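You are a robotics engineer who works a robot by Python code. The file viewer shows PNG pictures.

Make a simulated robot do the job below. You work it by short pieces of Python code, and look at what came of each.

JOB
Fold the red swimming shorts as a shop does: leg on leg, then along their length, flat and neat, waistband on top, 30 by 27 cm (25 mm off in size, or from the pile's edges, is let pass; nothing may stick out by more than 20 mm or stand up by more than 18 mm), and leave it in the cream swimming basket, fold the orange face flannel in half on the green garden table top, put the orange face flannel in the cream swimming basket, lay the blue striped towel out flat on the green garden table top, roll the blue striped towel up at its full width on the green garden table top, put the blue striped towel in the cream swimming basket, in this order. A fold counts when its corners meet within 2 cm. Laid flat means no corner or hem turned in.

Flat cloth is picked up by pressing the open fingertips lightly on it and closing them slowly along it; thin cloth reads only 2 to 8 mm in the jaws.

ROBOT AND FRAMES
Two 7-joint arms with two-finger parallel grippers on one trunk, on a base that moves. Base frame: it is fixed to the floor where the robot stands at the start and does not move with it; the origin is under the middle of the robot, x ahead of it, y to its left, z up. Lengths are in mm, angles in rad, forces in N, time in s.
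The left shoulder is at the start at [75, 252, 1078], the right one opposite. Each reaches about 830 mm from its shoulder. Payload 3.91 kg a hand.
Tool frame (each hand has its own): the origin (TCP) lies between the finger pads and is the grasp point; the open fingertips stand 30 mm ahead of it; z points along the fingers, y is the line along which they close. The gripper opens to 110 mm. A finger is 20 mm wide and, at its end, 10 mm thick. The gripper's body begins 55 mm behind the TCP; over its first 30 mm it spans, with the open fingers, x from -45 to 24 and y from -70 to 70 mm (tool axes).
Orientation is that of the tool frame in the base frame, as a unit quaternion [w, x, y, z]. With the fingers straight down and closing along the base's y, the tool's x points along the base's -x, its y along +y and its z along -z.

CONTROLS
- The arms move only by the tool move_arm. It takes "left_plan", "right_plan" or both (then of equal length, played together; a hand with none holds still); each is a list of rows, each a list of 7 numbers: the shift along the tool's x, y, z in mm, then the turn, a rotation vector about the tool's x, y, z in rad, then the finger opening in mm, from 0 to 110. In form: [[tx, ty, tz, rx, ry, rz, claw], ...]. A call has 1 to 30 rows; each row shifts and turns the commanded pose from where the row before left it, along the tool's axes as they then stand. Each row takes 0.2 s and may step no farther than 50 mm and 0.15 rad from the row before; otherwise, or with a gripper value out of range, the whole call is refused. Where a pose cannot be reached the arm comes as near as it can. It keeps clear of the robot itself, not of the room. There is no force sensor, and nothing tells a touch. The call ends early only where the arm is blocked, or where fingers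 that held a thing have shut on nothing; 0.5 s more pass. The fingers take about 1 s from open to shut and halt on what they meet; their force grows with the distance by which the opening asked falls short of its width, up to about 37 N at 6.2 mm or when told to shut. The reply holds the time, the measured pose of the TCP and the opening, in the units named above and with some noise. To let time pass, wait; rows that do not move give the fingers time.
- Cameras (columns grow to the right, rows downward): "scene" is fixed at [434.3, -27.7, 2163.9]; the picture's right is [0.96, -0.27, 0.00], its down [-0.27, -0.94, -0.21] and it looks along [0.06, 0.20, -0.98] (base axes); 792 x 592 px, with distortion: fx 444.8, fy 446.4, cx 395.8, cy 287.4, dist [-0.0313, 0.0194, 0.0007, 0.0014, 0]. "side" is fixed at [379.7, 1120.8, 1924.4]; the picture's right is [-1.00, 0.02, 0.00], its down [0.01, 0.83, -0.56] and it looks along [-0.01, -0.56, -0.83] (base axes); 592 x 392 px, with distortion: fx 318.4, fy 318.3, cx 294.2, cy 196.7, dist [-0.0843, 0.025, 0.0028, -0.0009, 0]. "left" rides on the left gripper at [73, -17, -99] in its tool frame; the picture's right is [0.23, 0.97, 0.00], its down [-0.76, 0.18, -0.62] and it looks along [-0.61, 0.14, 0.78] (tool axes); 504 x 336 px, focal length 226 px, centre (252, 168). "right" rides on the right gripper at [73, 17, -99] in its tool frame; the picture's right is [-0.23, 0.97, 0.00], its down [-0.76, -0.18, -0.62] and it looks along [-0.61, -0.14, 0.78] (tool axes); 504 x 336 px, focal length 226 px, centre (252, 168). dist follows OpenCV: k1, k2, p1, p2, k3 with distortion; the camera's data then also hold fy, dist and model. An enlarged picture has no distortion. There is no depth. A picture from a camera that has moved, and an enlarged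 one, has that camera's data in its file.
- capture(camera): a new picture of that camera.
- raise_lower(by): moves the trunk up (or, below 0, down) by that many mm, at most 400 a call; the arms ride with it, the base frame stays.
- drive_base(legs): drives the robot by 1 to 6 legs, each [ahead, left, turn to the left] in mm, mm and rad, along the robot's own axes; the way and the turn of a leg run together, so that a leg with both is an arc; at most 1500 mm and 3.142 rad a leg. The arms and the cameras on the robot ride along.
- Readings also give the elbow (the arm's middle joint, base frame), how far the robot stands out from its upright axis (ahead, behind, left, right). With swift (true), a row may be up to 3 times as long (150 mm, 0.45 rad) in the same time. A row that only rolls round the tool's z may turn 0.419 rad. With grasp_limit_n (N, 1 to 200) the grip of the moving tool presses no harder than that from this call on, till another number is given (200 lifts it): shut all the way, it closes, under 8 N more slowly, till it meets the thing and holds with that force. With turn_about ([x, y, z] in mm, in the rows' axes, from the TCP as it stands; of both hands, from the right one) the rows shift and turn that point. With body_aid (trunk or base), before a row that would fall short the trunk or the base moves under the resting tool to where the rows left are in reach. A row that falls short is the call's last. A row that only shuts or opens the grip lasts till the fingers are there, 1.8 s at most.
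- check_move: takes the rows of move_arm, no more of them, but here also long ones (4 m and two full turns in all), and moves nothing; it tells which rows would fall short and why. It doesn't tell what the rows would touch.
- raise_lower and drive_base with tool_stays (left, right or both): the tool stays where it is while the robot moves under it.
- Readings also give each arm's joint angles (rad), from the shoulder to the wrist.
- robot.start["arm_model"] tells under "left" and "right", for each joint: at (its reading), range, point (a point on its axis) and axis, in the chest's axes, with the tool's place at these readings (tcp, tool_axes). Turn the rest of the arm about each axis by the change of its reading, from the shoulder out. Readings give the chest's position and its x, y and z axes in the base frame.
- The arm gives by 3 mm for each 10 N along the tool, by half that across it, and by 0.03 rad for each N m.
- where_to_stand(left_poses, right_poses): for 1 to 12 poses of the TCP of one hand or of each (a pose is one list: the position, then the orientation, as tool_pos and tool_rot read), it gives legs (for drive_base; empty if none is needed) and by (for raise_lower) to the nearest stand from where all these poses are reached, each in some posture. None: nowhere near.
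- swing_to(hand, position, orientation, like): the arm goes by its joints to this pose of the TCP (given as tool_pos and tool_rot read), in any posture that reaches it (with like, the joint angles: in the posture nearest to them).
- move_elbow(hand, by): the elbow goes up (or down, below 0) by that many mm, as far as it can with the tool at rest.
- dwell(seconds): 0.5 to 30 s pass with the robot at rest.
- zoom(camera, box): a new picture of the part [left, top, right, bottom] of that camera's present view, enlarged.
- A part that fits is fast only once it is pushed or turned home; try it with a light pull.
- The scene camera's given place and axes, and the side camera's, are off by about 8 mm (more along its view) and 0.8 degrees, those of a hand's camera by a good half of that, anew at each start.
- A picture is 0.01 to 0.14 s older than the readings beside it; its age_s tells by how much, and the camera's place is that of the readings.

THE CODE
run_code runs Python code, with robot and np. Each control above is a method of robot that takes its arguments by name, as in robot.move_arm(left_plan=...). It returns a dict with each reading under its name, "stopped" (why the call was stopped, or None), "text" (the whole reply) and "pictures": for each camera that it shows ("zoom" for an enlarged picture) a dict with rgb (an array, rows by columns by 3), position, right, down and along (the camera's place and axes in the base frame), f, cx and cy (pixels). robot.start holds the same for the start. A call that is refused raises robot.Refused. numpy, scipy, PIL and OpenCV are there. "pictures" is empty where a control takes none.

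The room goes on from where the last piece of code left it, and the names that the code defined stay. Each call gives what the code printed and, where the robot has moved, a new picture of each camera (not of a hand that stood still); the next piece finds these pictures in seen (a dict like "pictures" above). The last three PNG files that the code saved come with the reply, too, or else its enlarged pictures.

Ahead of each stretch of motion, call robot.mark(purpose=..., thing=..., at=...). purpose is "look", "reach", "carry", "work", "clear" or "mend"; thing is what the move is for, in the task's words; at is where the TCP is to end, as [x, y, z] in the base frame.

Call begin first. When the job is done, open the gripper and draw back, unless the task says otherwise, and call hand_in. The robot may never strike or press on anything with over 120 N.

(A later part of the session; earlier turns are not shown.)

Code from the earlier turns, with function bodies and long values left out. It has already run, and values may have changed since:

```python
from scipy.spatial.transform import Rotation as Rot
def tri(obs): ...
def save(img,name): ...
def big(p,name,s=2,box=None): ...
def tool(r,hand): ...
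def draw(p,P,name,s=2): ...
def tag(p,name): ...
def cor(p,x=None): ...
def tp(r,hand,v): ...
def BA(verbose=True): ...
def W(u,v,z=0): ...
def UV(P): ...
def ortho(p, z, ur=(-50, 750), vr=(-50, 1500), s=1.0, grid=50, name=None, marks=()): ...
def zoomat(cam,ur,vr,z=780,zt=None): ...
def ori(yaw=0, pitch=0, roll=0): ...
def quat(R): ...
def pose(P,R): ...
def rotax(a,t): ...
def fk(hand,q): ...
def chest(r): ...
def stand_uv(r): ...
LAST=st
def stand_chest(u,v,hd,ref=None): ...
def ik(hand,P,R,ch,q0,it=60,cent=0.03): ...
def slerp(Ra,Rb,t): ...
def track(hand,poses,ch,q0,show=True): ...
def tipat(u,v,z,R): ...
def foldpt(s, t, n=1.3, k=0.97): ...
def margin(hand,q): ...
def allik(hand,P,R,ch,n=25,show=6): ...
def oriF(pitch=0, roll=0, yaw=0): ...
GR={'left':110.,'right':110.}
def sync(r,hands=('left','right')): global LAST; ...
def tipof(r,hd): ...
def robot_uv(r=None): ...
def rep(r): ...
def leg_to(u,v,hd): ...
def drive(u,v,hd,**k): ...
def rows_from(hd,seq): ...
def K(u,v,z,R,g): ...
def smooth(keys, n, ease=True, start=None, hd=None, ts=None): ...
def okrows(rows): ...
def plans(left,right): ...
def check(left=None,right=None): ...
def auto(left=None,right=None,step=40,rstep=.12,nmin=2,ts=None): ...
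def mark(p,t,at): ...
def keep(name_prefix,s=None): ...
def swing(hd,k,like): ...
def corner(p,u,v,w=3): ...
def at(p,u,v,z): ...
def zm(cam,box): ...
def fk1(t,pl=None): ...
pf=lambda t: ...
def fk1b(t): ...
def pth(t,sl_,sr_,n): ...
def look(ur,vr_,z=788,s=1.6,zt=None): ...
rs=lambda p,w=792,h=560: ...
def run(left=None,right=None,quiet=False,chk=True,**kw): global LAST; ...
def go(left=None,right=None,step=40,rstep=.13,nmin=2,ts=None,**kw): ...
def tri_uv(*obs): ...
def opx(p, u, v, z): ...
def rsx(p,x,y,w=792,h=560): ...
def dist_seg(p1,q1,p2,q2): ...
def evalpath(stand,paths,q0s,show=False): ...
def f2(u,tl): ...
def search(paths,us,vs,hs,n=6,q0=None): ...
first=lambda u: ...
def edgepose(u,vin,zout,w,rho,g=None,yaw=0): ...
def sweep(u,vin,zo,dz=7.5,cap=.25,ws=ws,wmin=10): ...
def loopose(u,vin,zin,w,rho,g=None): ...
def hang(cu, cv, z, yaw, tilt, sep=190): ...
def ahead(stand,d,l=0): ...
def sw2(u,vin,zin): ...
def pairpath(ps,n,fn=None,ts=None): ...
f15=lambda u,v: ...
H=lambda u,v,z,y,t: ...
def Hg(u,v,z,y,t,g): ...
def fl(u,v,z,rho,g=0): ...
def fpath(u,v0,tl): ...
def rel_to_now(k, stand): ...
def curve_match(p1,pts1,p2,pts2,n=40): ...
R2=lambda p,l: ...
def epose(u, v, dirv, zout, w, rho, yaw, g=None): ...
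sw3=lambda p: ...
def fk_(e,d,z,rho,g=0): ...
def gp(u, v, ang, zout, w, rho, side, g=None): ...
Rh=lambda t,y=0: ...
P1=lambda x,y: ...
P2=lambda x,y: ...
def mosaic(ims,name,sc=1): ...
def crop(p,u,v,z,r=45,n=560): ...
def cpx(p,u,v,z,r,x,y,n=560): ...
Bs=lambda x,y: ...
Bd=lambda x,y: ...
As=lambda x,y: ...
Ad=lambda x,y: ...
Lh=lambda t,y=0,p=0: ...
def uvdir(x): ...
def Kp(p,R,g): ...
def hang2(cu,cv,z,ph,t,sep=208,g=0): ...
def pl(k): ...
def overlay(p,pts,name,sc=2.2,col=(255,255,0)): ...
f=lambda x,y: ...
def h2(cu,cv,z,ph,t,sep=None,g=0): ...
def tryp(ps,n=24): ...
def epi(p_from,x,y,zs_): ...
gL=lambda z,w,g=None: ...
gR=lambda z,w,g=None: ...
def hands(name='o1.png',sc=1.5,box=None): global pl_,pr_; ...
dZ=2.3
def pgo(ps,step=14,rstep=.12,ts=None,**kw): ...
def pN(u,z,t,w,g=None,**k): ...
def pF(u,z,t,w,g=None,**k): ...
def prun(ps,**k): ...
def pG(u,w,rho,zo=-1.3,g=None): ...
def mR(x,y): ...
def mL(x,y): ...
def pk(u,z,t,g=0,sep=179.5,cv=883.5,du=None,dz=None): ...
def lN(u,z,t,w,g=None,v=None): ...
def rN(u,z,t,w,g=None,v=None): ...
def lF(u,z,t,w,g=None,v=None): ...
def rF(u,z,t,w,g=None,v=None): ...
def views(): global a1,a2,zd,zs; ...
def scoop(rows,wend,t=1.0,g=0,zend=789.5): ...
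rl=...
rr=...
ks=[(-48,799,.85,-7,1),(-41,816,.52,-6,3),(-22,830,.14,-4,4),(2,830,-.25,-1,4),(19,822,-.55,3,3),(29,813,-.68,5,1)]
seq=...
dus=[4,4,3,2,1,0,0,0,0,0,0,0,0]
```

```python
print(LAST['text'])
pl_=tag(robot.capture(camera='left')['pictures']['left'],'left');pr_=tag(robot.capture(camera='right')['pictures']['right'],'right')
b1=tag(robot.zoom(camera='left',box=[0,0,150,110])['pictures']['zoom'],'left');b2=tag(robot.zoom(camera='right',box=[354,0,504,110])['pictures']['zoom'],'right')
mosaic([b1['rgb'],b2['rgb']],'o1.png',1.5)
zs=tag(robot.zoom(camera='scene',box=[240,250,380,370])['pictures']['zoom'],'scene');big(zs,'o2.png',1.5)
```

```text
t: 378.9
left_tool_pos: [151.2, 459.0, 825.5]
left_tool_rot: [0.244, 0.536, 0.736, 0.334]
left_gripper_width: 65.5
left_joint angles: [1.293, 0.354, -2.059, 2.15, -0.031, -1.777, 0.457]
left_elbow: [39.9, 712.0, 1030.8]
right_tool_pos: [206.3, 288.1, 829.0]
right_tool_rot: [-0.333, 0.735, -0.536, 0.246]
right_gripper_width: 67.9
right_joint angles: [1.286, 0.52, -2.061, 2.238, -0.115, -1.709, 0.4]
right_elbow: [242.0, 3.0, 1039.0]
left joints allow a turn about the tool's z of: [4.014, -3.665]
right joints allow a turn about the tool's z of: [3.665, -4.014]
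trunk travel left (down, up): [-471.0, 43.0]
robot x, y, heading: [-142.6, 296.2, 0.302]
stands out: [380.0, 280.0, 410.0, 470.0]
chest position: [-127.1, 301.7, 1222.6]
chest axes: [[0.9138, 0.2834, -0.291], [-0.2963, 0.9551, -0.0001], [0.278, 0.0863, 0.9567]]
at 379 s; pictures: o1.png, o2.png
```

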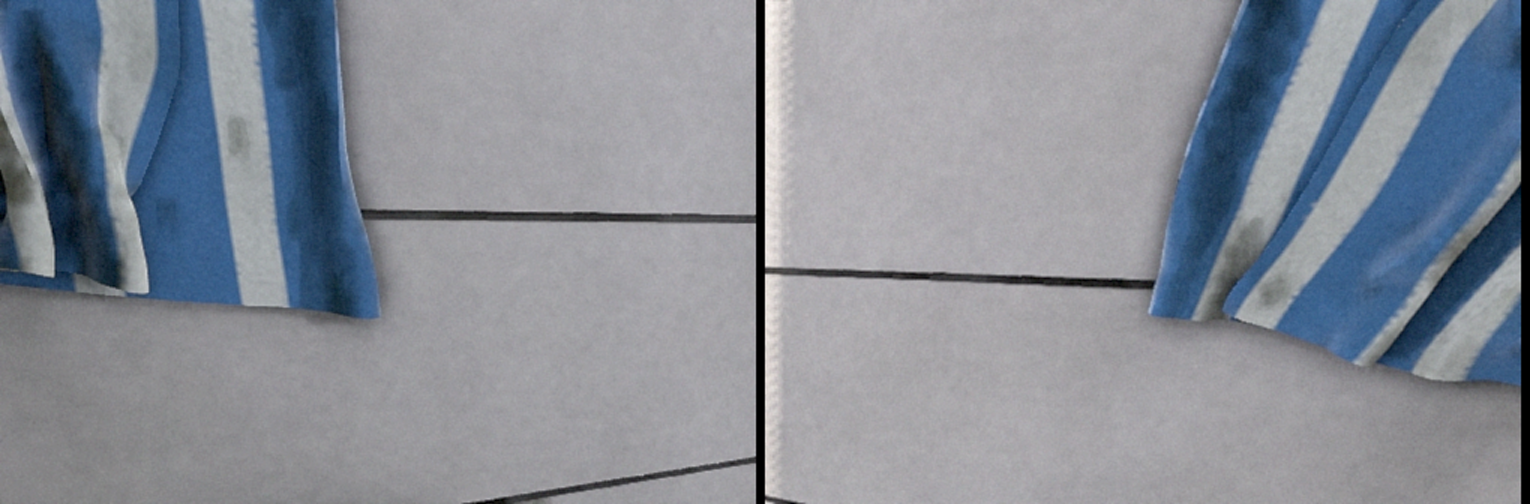

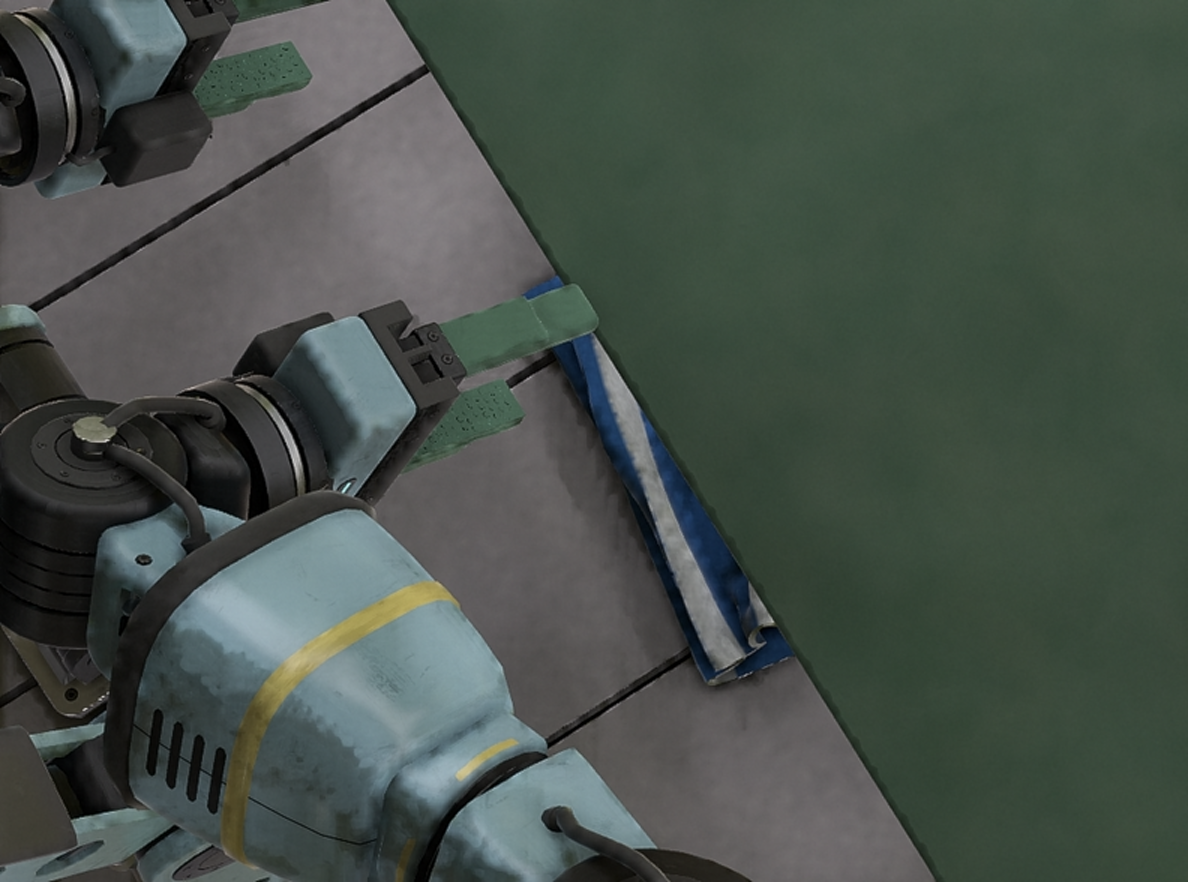

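```python
im1=ortho(b1,5,(-150,350),(600,1150),1.2,name='t1.png');im2=ortho(b2,5,(-150,350),(600,1150),1.2,name='t2.png');im3=ortho(zs,5,(-150,350),(600,1150),1.2,name='t3.png')
from PIL import Image
mosaic([np.array(Image.open(n).convert('RGB')) for n in('t1.png','t2.png','t3.png')],'o1.png',1.0)
def quat(R):
    q=Rot.from_matrix(R).as_quat();return [q[3],q[0],q[1],q[2]]
def pose(k): return [float(x) for x in k[0]]+[float(x) for x in quat(k[1])]
for hd,v_ in(('left',1000),('right',760)):
    for pitch in(0,.3,.6):
        k_=K(0,v_,3,ori(0,pitch,0),60)
        r_=robot.where_to_stand(**{hd+'_poses':[pose(k_)]})
        print(hd,pitch,r_['text'])
print(robot.start['arm_model'])
```

```text
left 0 legs: [[75.0, -75.0, 0.0]]
by: -400.0
left 0.3 legs: [[75.0, -150.0, 0.0]]
by: -400.0
left 0.6 legs: None
by: None
right 0 legs: [[75.0, 75.0, 0.0]]
by: -400.0
right 0.3 legs: [[75.0, 75.0, 0.0]]
by: -400.0
right 0.6 legs: None
by: None
{'left': {'at': [1.06832, 2.24257, 0.01885, 2.16334, 2.39983, -1.68424, 0.47281], 'range': [[-1.15192, 2.96706], [-0.40143, 2.56563], [-2.56563, 2.56563], [0.03491, 2.51327], [-2.86234, 2.86234], [-2.00713, 2.00713], [-3.00197, 3.00197]], 'point': [[20.0, 182.0, 0.0], [20.0, 252.0, 0.0], [-34.5, 330.1, 29.9], [-147.5, 512.1, 126.3], [-85.0, 487.5, 204.1], [59.8, 394.1, 322.2], [88.8, 394.0, 275.5]], 'axis': [[0.0, -1.0, 0.0], [0.4816, 0.0, 0.8764], [0.5455, -0.7827, -0.2998], [0.6949, 0.6223, -0.3604], [-0.6933, 0.4468, -0.5654], [-0.3834, -0.893, -0.2356], [-0.5278, 0.0025, 0.8493]], 'slides': [False, False, False, False, False, False, False], 'tcp': [160.1, 393.7, 160.8], 'tool_axes': [[-0.8493, -0.006, -0.5278], [-0.0038, 1.0, -0.0053], [0.5278, -0.0025, -0.8493]]}, 'right': {'at': [2.61607, 0.17593, -1.25891, 1.92056, -0.95941, 1.73224, -1.27095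], 'range': [[-1.15192, 2.96706], [-0.40143, 2.56563], [-2.56563, 2.56563], [0.03491, 2.51327], [-2.86234, 2.86234], [-2.00713, 2.00713], [-3.00197, 3.00197]], 'point': [[20.0, -182.0, 0.0], [20.0, -252.0, 0.0], [69.3, -269.5, 85.0], [178.9, -282.1, 292.4], [157.5, -185.0, 318.3], [86.5, 11.4, 315.8], [114.8, 11.7, 268.6]], 'axis': [[0.0, -1.0, 0.0], [0.865, 0.0, -0.5017], [0.4939, -0.175, 0.8517], [-0.8503, -0.3021, 0.431], [-0.3402, 0.9403, -0.0119], [-0.817, -0.3018, -0.4914], [0.5143, 0.0042, -0.8576]], 'slides': [False, False, False, False, False, False, False], 'tcp': [184.2, 12.2, 152.8], 'tool_axes': [[-0.8576, -0.0068, -0.5143], [-0.008, 1.0, 0.0001], [0.5143, 0.0042, -0.8576]]}}
at 379 s; pictures: scene, side, t2.png, t3.png, o1.png
```

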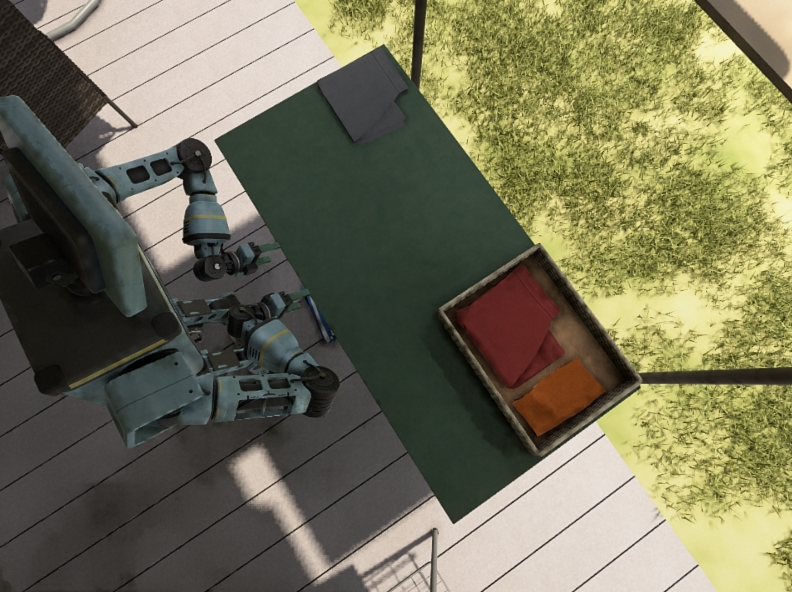

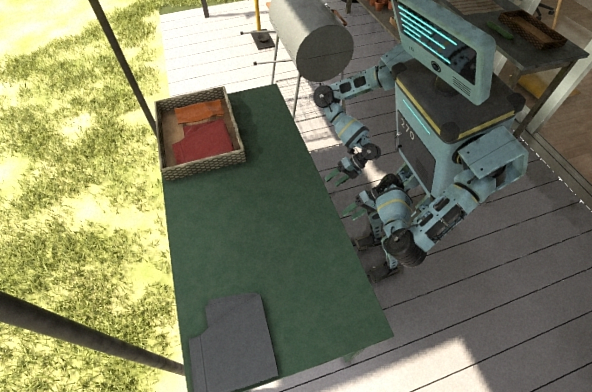

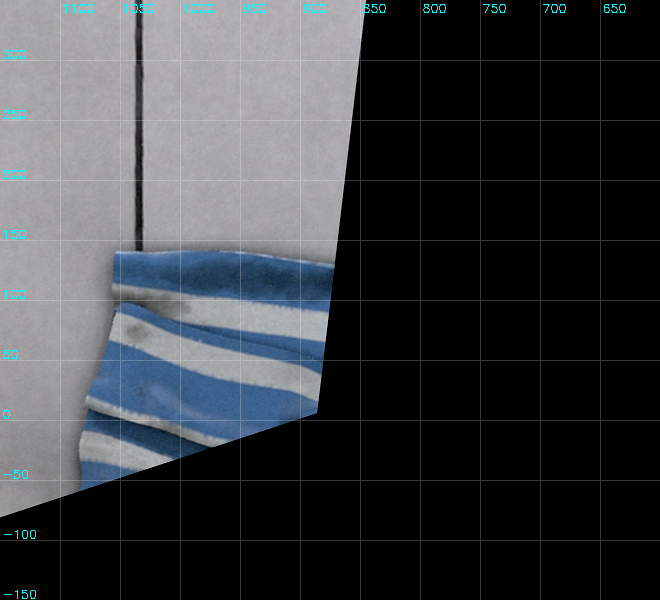

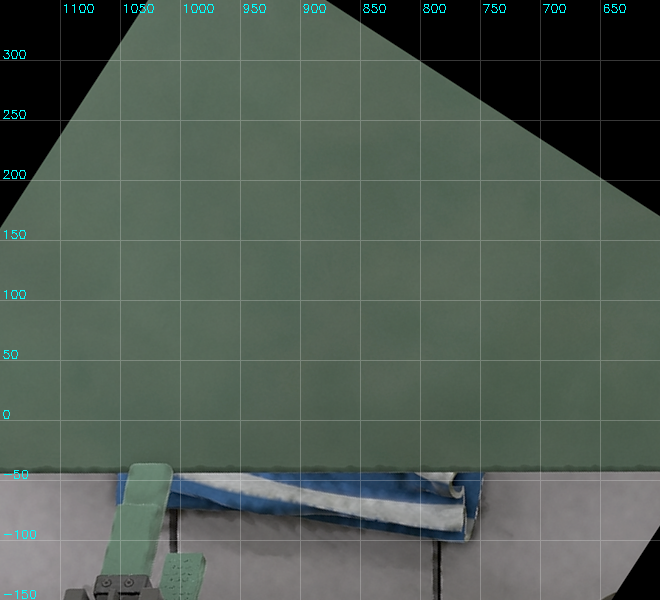

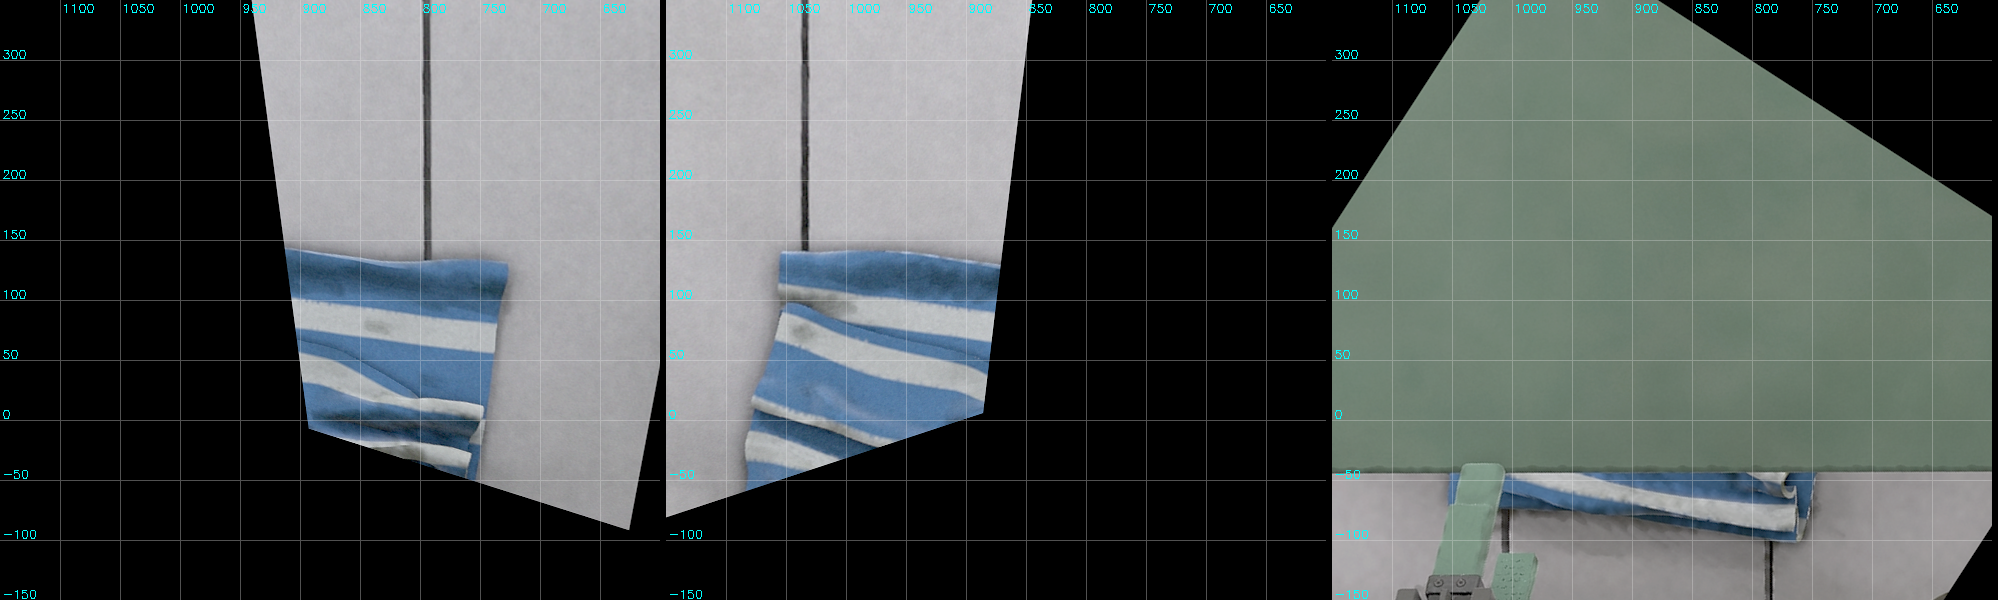

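```python
print(robot.start['text'])
for u_ in(-80,):
    for (vl_,vr_) in((1010,800),(1030,785)):
        for nm,Rl,Rr in(('closing u',Lh(0),Rh(0)),('closing v',ori(0),ori(0)),('tilt.3',Lh(.3),Rh(.3))):
            r_=robot.where_to_stand(left_poses=[pose(K(u_,vl_,2,Rl,60))],right_poses=[pose(K(u_,vr_,2,Rr,60))])
            print(u_,vl_,vr_,nm,r_['text'].replace('\n',' '))
import linecache
ks_=[k for k in linecache.cache if not k.startswith('/')]
print(len(ks_),ks_[:3],ks_[-3:])
```

```text
t: 0.0
left_tool_pos: [277.6, 393.7, 1142.6]
left_tool_rot: [0.005, -0.003, 1.0, -0.001]
left_gripper_width: 109.9
left_joint angles: [1.068, 2.243, 0.019, 2.162, 2.4, -1.684, 0.473]
left_elbow: [-2.9, 512.1, 1273.0]
right_tool_pos: [294.2, 12.3, 1123.3]
right_tool_rot: [-0.003, -0.003, 1.0, 0.002]
right_gripper_width: 109.9
right_joint angles: [2.616, 0.176, -1.258, 1.92, -0.96, 1.733, -1.271]
right_elbow: [361.9, -282.1, 1245.0]
trunk travel left (down, up): [-342.0, 173.0]
robot x, y, heading: [1.7, 3.2, -0.001]
stands out: [440.0, 310.0, 590.0, 350.0]
chest position: [57.2, -0.1, 1088.3]
chest axes: [[0.8547, 0.0, -0.519], [0.0, 1.0, 0.0], [0.519, 0.0, 0.8547]]
-80 1010 800 closing u legs: None by: None
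-80 1010 800 closing v legs: None by: None
-80 1010 800 tilt.3 legs: None by: None
-80 1030 785 closing u legs: None by: None
-80 1030 785 closing v legs: None by: None
-80 1030 785 tilt.3 legs: None by: None
166 ['code0', 'code1', 'code2'] ['code163', 'code164', 'code165']
at 379 s; pictures: scene, side
```

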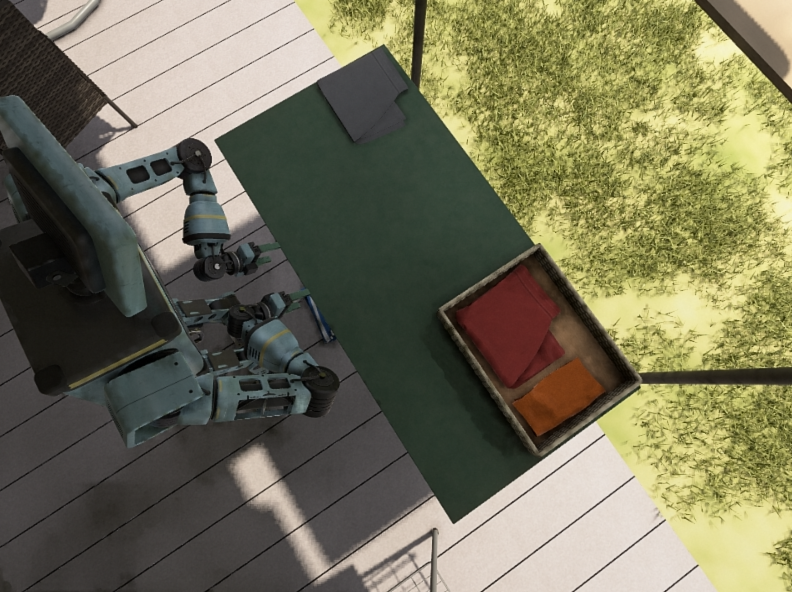

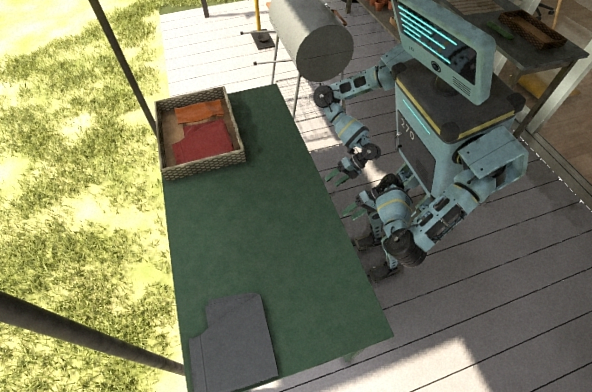

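```python
src={k:''.join(linecache.cache[k][2]) for k in ks_}
h1_=zm('scene',[0,80,260,460]);h2_=zm('side',[360,0,560,260])
print(h1_['rgb'].shape,h2_['rgb'].shape)
big(h1_,'o1.png',1.4);big(h2_,'o2.png',2)
```

```text
(588, 792, 3) (393, 592, 3)
at 379 s; pictures: o1.png, o2.png
```

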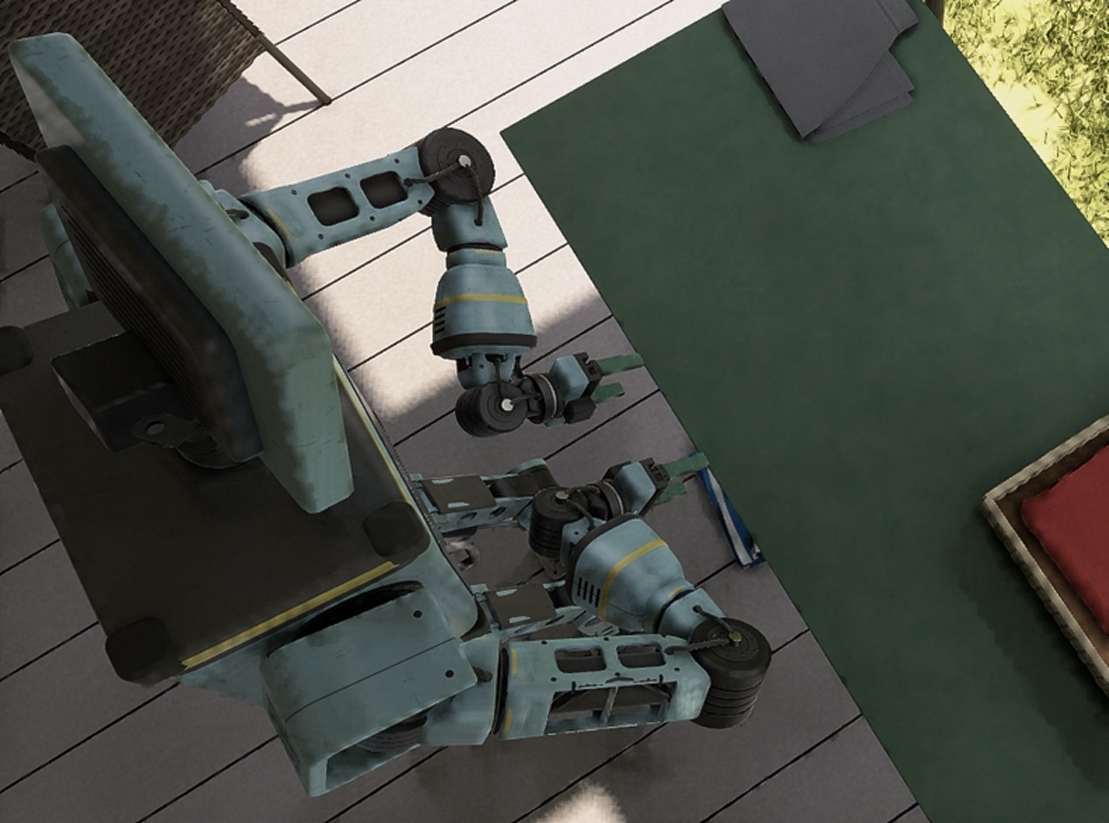

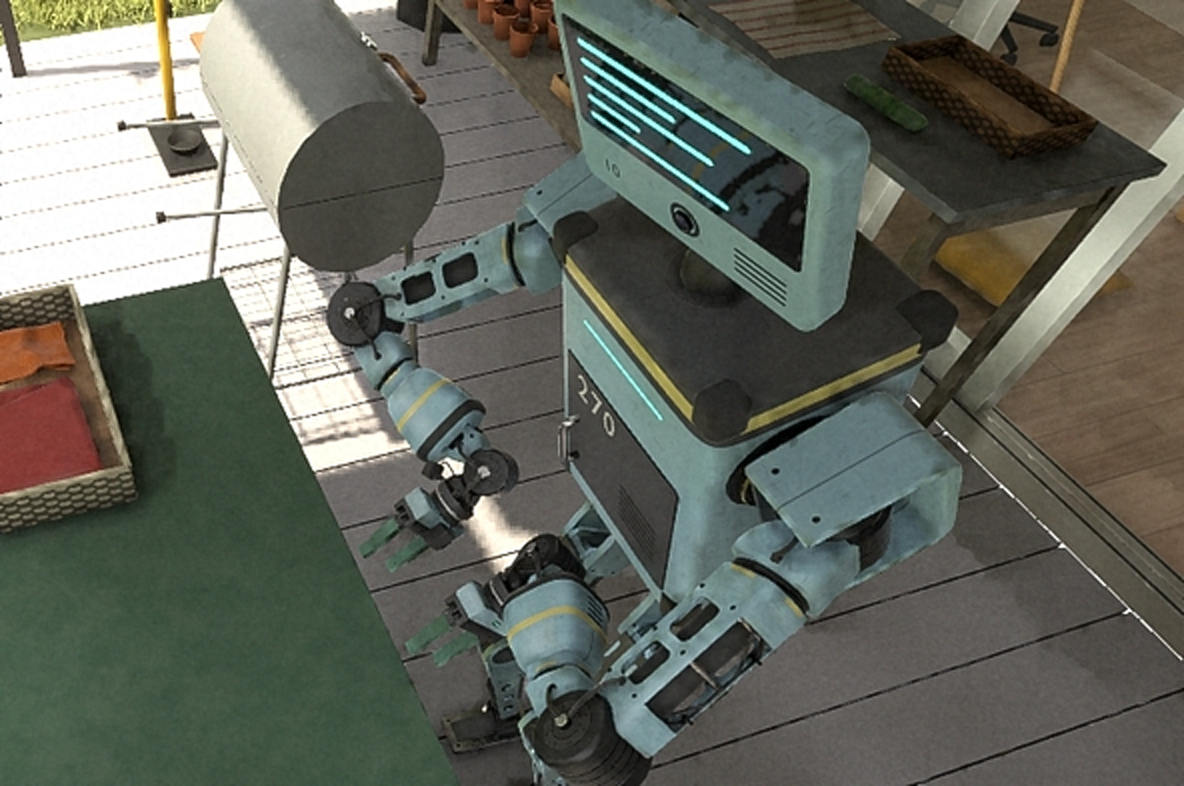

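```python
cp,cR=chest(LAST)
obs={'headTFL':((62,38),(838,150)),'headBFR':((350,495),(590,168)),'headTFR':((323,325),(560,0)),'bumpFR':((397,530),(577,230)),'bumpBL':((8,347),(925,312))}
HP={}
for n_,(p1,p2) in obs.items():
    X,res=tri([(cor(h1_),p1[0]/1.4,p1[1]/1.4),(cor(h2_),p2[0]/2,p2[1]/2)])
    HP[n_]=cR.T@(X-cp);print(n_,UV(X).round(),HP[n_].round(),np.round(res,1))
print(robot.check_move(left_plan=[[0,0,0,0,0,0,65]])['text'])
```

```text
headTFL [-175. 1077. 1582.] [ 68. 171. 396.] [4.3 4.3]
headBFR [-221.  767. 1391.] [  81. -139.  201.] [0.6 0.6]
headTFR [-116.  795. 1575.] [ 127. -111.  408.] [1.4 1.4]
bumpFR [-235.  755. 1306.] [  92. -151.  115.] [1.7 1.7]
bumpBL [-420. 1056. 1370.] [-106.  148.  122.] [1. 1.]
every row is in reach
at 379 s; pictures: scene, side
```

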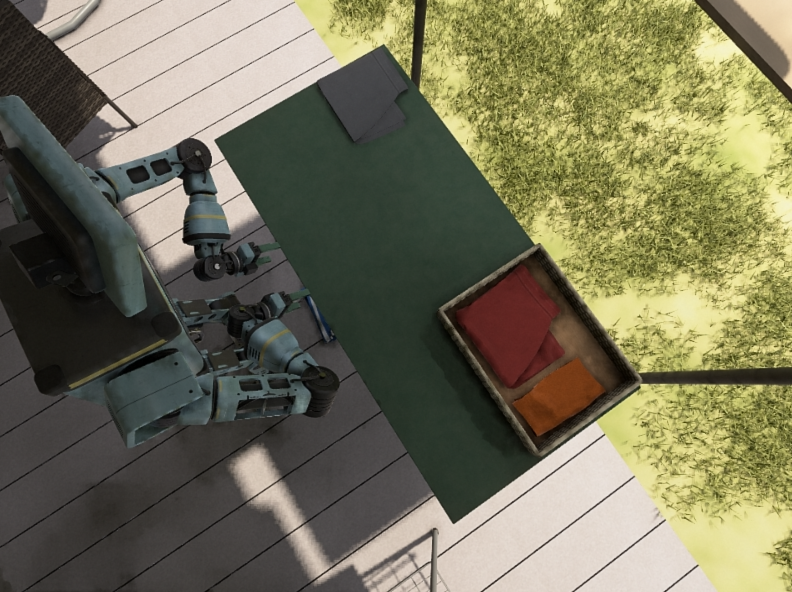

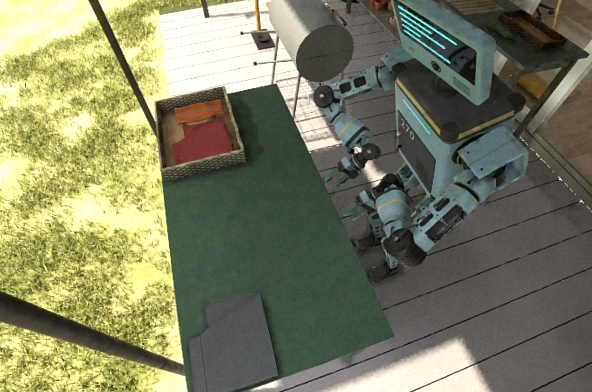

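```python
sd=tag(robot.capture(camera='side')['pictures']['side'],'side');sc_=tag(robot.capture(camera='scene')['pictures']['scene'],'scene')
ortho(sd,0,(-1500,300),(0,1800),.5,grid=100,name='t1.png');ortho(sc_,0,(-1500,300),(0,1800),.5,grid=100,name='t2.png')
mosaic([np.array(Image.open(n).convert('RGB')) for n in('t1.png','t2.png')],'o1.png',1.0)
save(sd['rgb'],'o2.png');save(sc_['rgb'],'o3.png');mosaic([np.array(Image.open(n).convert('RGB')) for n in('t1.png','t2.png')],'o1.png',1.0)
```

```text
at 379 s; pictures: o2.png, o3.png, o1.png
```

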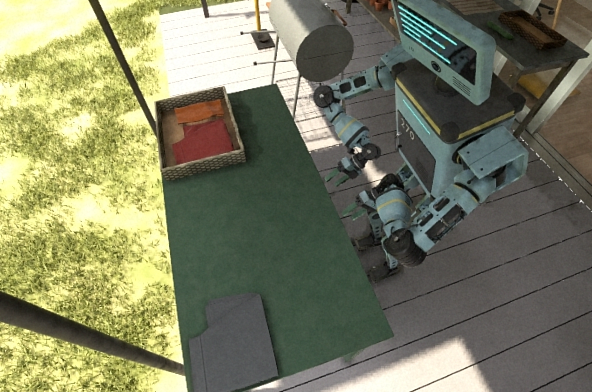

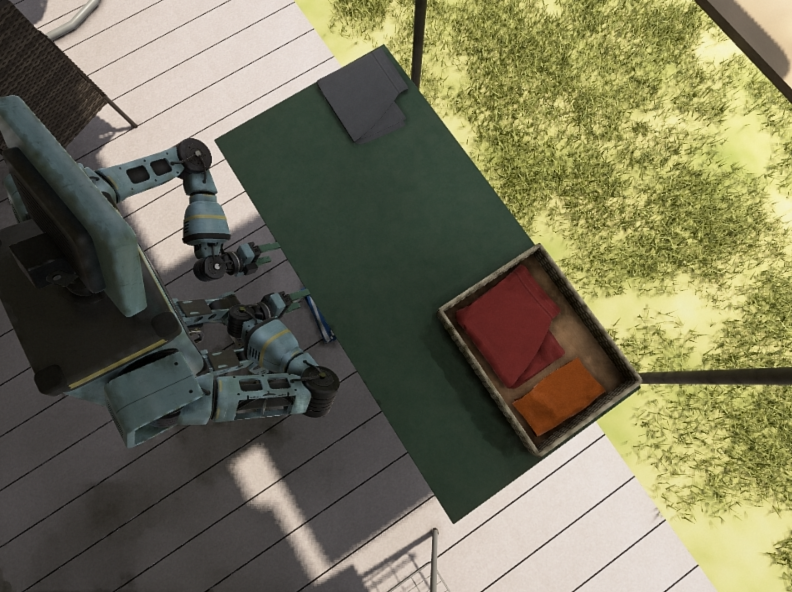

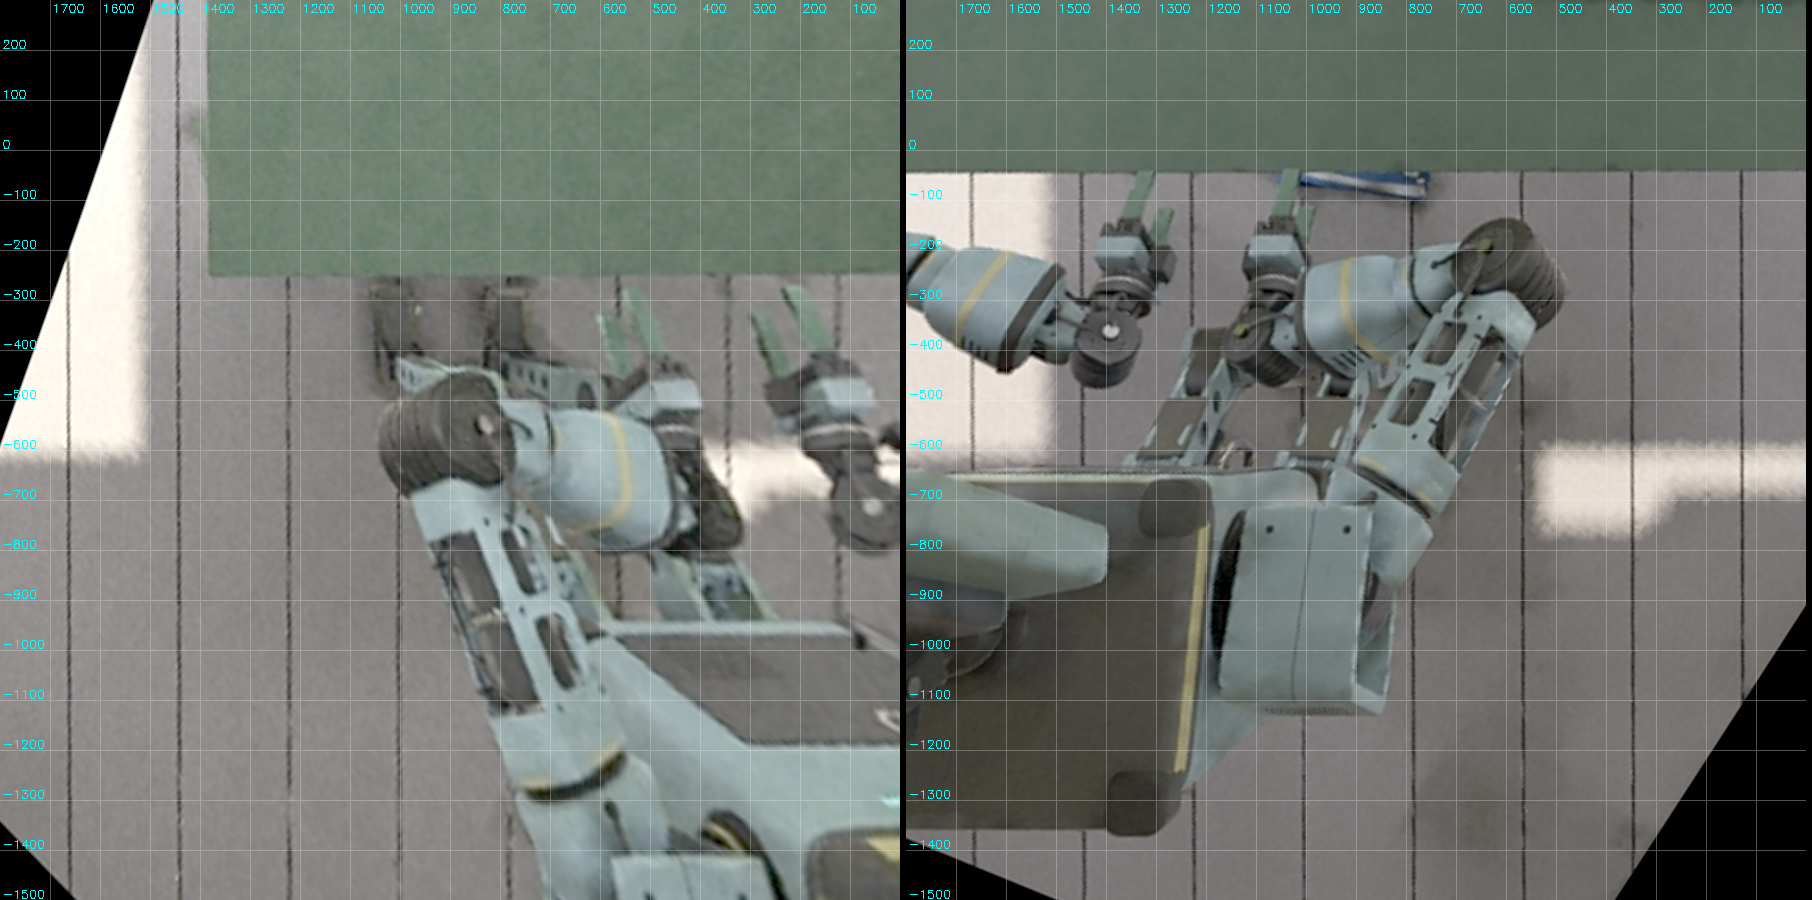

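```python
mark('mend','blue striped towel',W(-85,900,10))
r=robot.drive_base(legs=[[-140.,0.,0.]]);sync(r);rep(r)
r=robot.raise_lower(by=-320);sync(r);rep(r)
def bodyrep(r=None):
    r=r or LAST;cp,cR=chest(r)
    print('chest',UV(cp).round(),'pitch %.3f'%np.arcsin(-cR[2,0]),r['trunk travel left (down, up)'],r['stands out'])
    print(' head bottom',UV(cp+cR@[95,0,195]).round(),'top',UV(cp+cR@[135,0,415]).round(),'chest corner',UV(cp+cR@[115,0,125]).round())
bodyrep()
```

```text
t 380.1 stopped None stand [-517.0, 906.0, -0.007] chestz 1223
 left tip [-166.8  974.6  807.1] meas-cmd [0. 0. 0.] rot 0.000 w 65.5 q [ 1.3   0.35 -2.06  2.15 -0.03 -1.78  0.46] elbow [-216. 1249. 1031.]
 right tip [-165.7  794.3  810.9] meas-cmd [0. 0. 0.] rot 0.000 w 67.9 q [ 1.29  0.52 -2.06  2.24 -0.11 -1.71  0.4 ] elbow [-237.  512. 1039.]
t 384.4 stopped None stand [-517.0, 906.0, -0.007] chestz 900
 left tip [-164.1  974.3  486.9] meas-cmd [0. 0. 0.] rot 0.000 w 65.5 q [ 0.85  0.45 -1.43  2.28 -0.67 -1.7  -0.25] elbow [-356. 1277.  577.]
 right tip [-162.7  794.   490.2] meas-cmd [0. 0. 0.] rot 0.000 w 67.9 q [ 0.76  0.6  -1.33  2.37 -0.67 -1.59 -0.28] elbow [-386.  494.  595.]
chest [-415.  908.  900.] pitch 0.731 [-151.0, 363.0] [420.0, 320.0, 430.0, 480.0]
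 head bottom [-214.  906.  982.] top [ -38.  905. 1119.] chest corner [-246.  907.  917.]
at 384 s; pictures: scene, right, left, side
```

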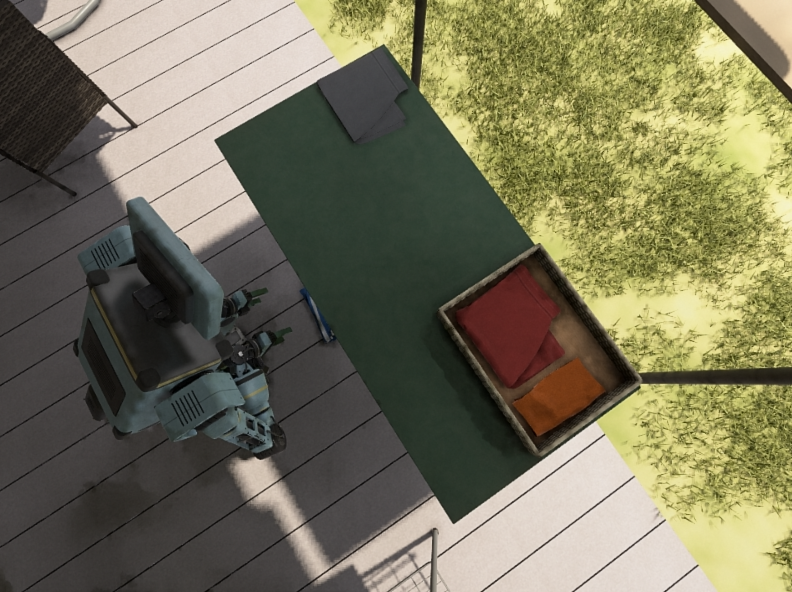

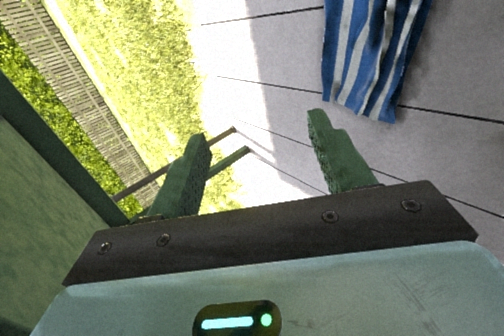

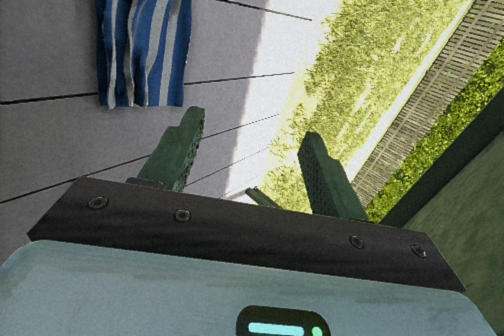

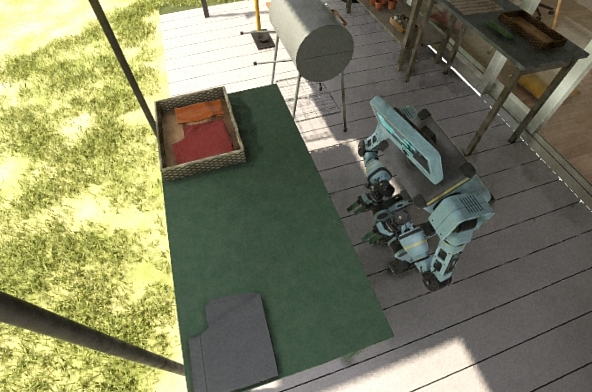

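```python
b1=zm('left',[60,0,240,120]);b2=zm('right',[290,0,470,130])
mosaic([b1['rgb'],b2['rgb']],'o1.png',1.6)
ortho(b1,8,(-150,200),(680,1130),1.8,name='t1.png');ortho(b2,8,(-150,200),(680,1130),1.8,name='t2.png')
mosaic([np.array(Image.open(n).convert('RGB')) for n in('t1.png','t2.png')],'o2.png',1.0)
zs=zm('scene',[280,275,360,355]);big(zs,'o3.png',1.3)
mosaic([b1['rgb'],b2['rgb']],'o1.png',1.6)
```

```text
at 384 s; pictures: o2.png, o3.png, o1.png
```

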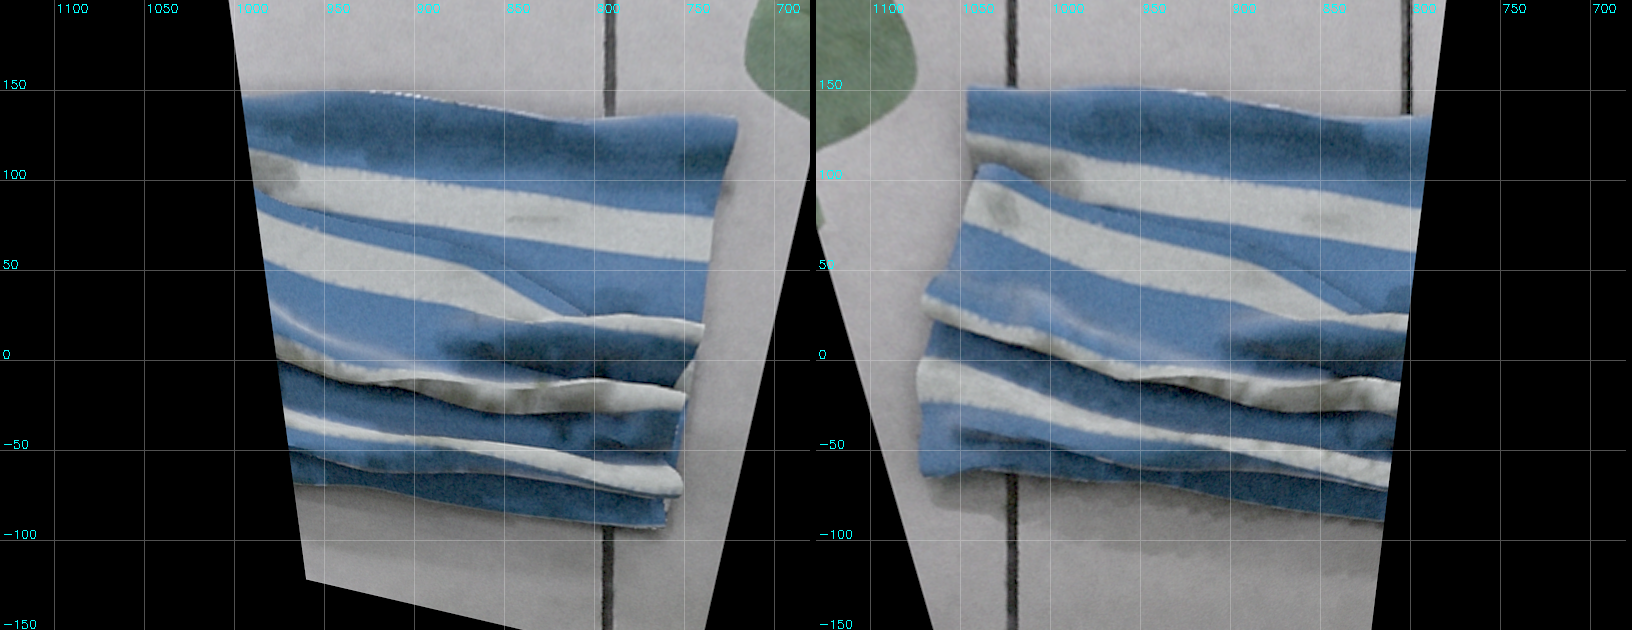

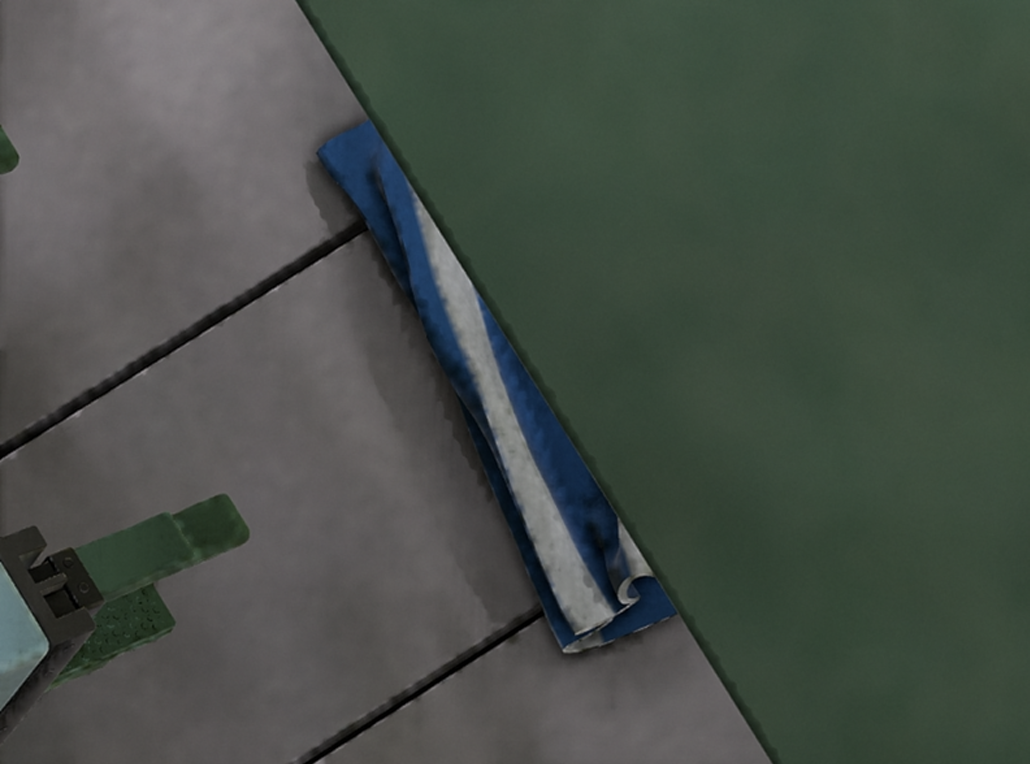

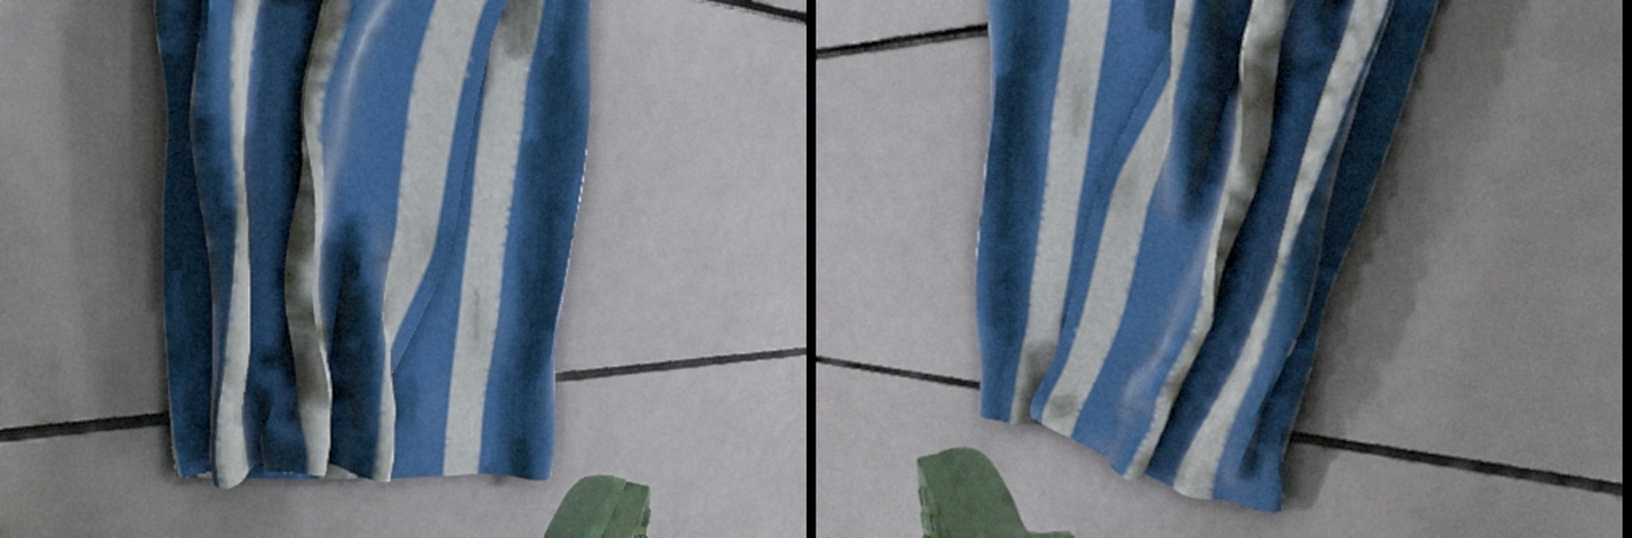

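```python
r=robot.raise_lower(by=-150);sync(r);rep(r);bodyrep()
yw=-.118
def fN(hd,u,v,z,t,w,g=None,y=None):
    y=yw if y is None else y
    R=(Lh if hd=='left' else Rh)(t,y);d_=w/2*np.cos(t)
    return K(u+d_*np.cos(y),v+d_*np.sin(y),z+w/2*np.sin(t),R,w if g is None else g)
GR['left']=GR['right']=66
for t_ in(.5,.3,.65):
    o=auto([fN('left',-110,1005,120,t_,55),fN('left',-78,1005,0,t_,50),fN('left',-55,1003,0,t_,10)],[fN('right',-130,810,120,t_,55),fN('right',-101,810,0,t_,50),fN('right',-78,808,0,t_,10)],step=40)
    print(t_,len(o['left']),robot.check_move(**plans(**o))['text'])
```

```text
t 386.1 stopped None stand [-517.0, 906.0, -0.007] chestz 805
 left tip [-164.1  974.   398.9] meas-cmd [0. 0. 0.] rot 0.000 w 65.5 q [ 0.87  0.44 -1.46  2.32 -0.76 -1.73 -0.27] elbow [-350. 1275.  478.]
 right tip [-163.3  794.1  402. ] meas-cmd [0. 0. 0.] rot 0.000 w 67.9 q [ 0.77  0.59 -1.36  2.42 -0.77 -1.62 -0.3 ] elbow [-382.  494.  498.]
chest [-386.  908.  805.] pitch 0.815 [-63.0, 451.0] [450.0, 320.0, 430.0, 480.0]
 head bottom [-179.  907.  870.] top [  8. 905. 992.] chest corner [-216.  907.  807.]
0.5 14 left hand would fall short: row 5, 6 (row 5: the arm would meet the robot's body; short by 33.0 mm and 0.052 rad; the last pose is in reach with the trunk moved by -50.0 mm; with body_aid the robot looks for a place from which the rows are in reach)
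right hand would fall short: row 4, 5, 6, 7, 8, 9, 10, 11, 12, 13 (row 4: the arm would meet the robot's body; short by 20.0 mm and 0.035 rad; the last pose is in reach with the trunk moved by -50.0 mm; with body_aid the robot looks for a place from which the rows are in reach)
0.3 14 left hand would fall short: row 14 (row 14: the arm is stretched; short by 9.0 mm and 0.0 rad; the last pose is in reach with the trunk moved by -50.0 mm; with body_aid the robot looks for a place from which the rows are in reach)
right hand would fall short: row 14 (row 14: the arm is stretched; short by 4.0 mm and 0.0 rad; the last pose is in reach with the trunk moved by -50.0 mm; with body_aid the robot looks for a place from which the rows are in reach)
0.65 14 left hand would fall short: row 4, 5, 6, 7, 8, 9, 10, 11, 12, 13, 14 (row 4: the arm would meet the robot's body; short by 31.0 mm and 0.035 rad; the last pose is in reach with the trunk moved by -50.0 mm; with body_aid the robot looks for a place from which the rows are in reach)
right hand would fall short: row 3, 4, 5, 6, 7, 8, 9, 10, 11, 12, 13, 14 (row 3: the arm would meet the robot's body; short by 9.0 mm and 0.0 rad; the last pose is in reach with the trunk moved by -50.0 mm; with body_aid the robot looks for a place from which the rows are in reach)
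at 386 s; pictures: scene, right, left, side
```

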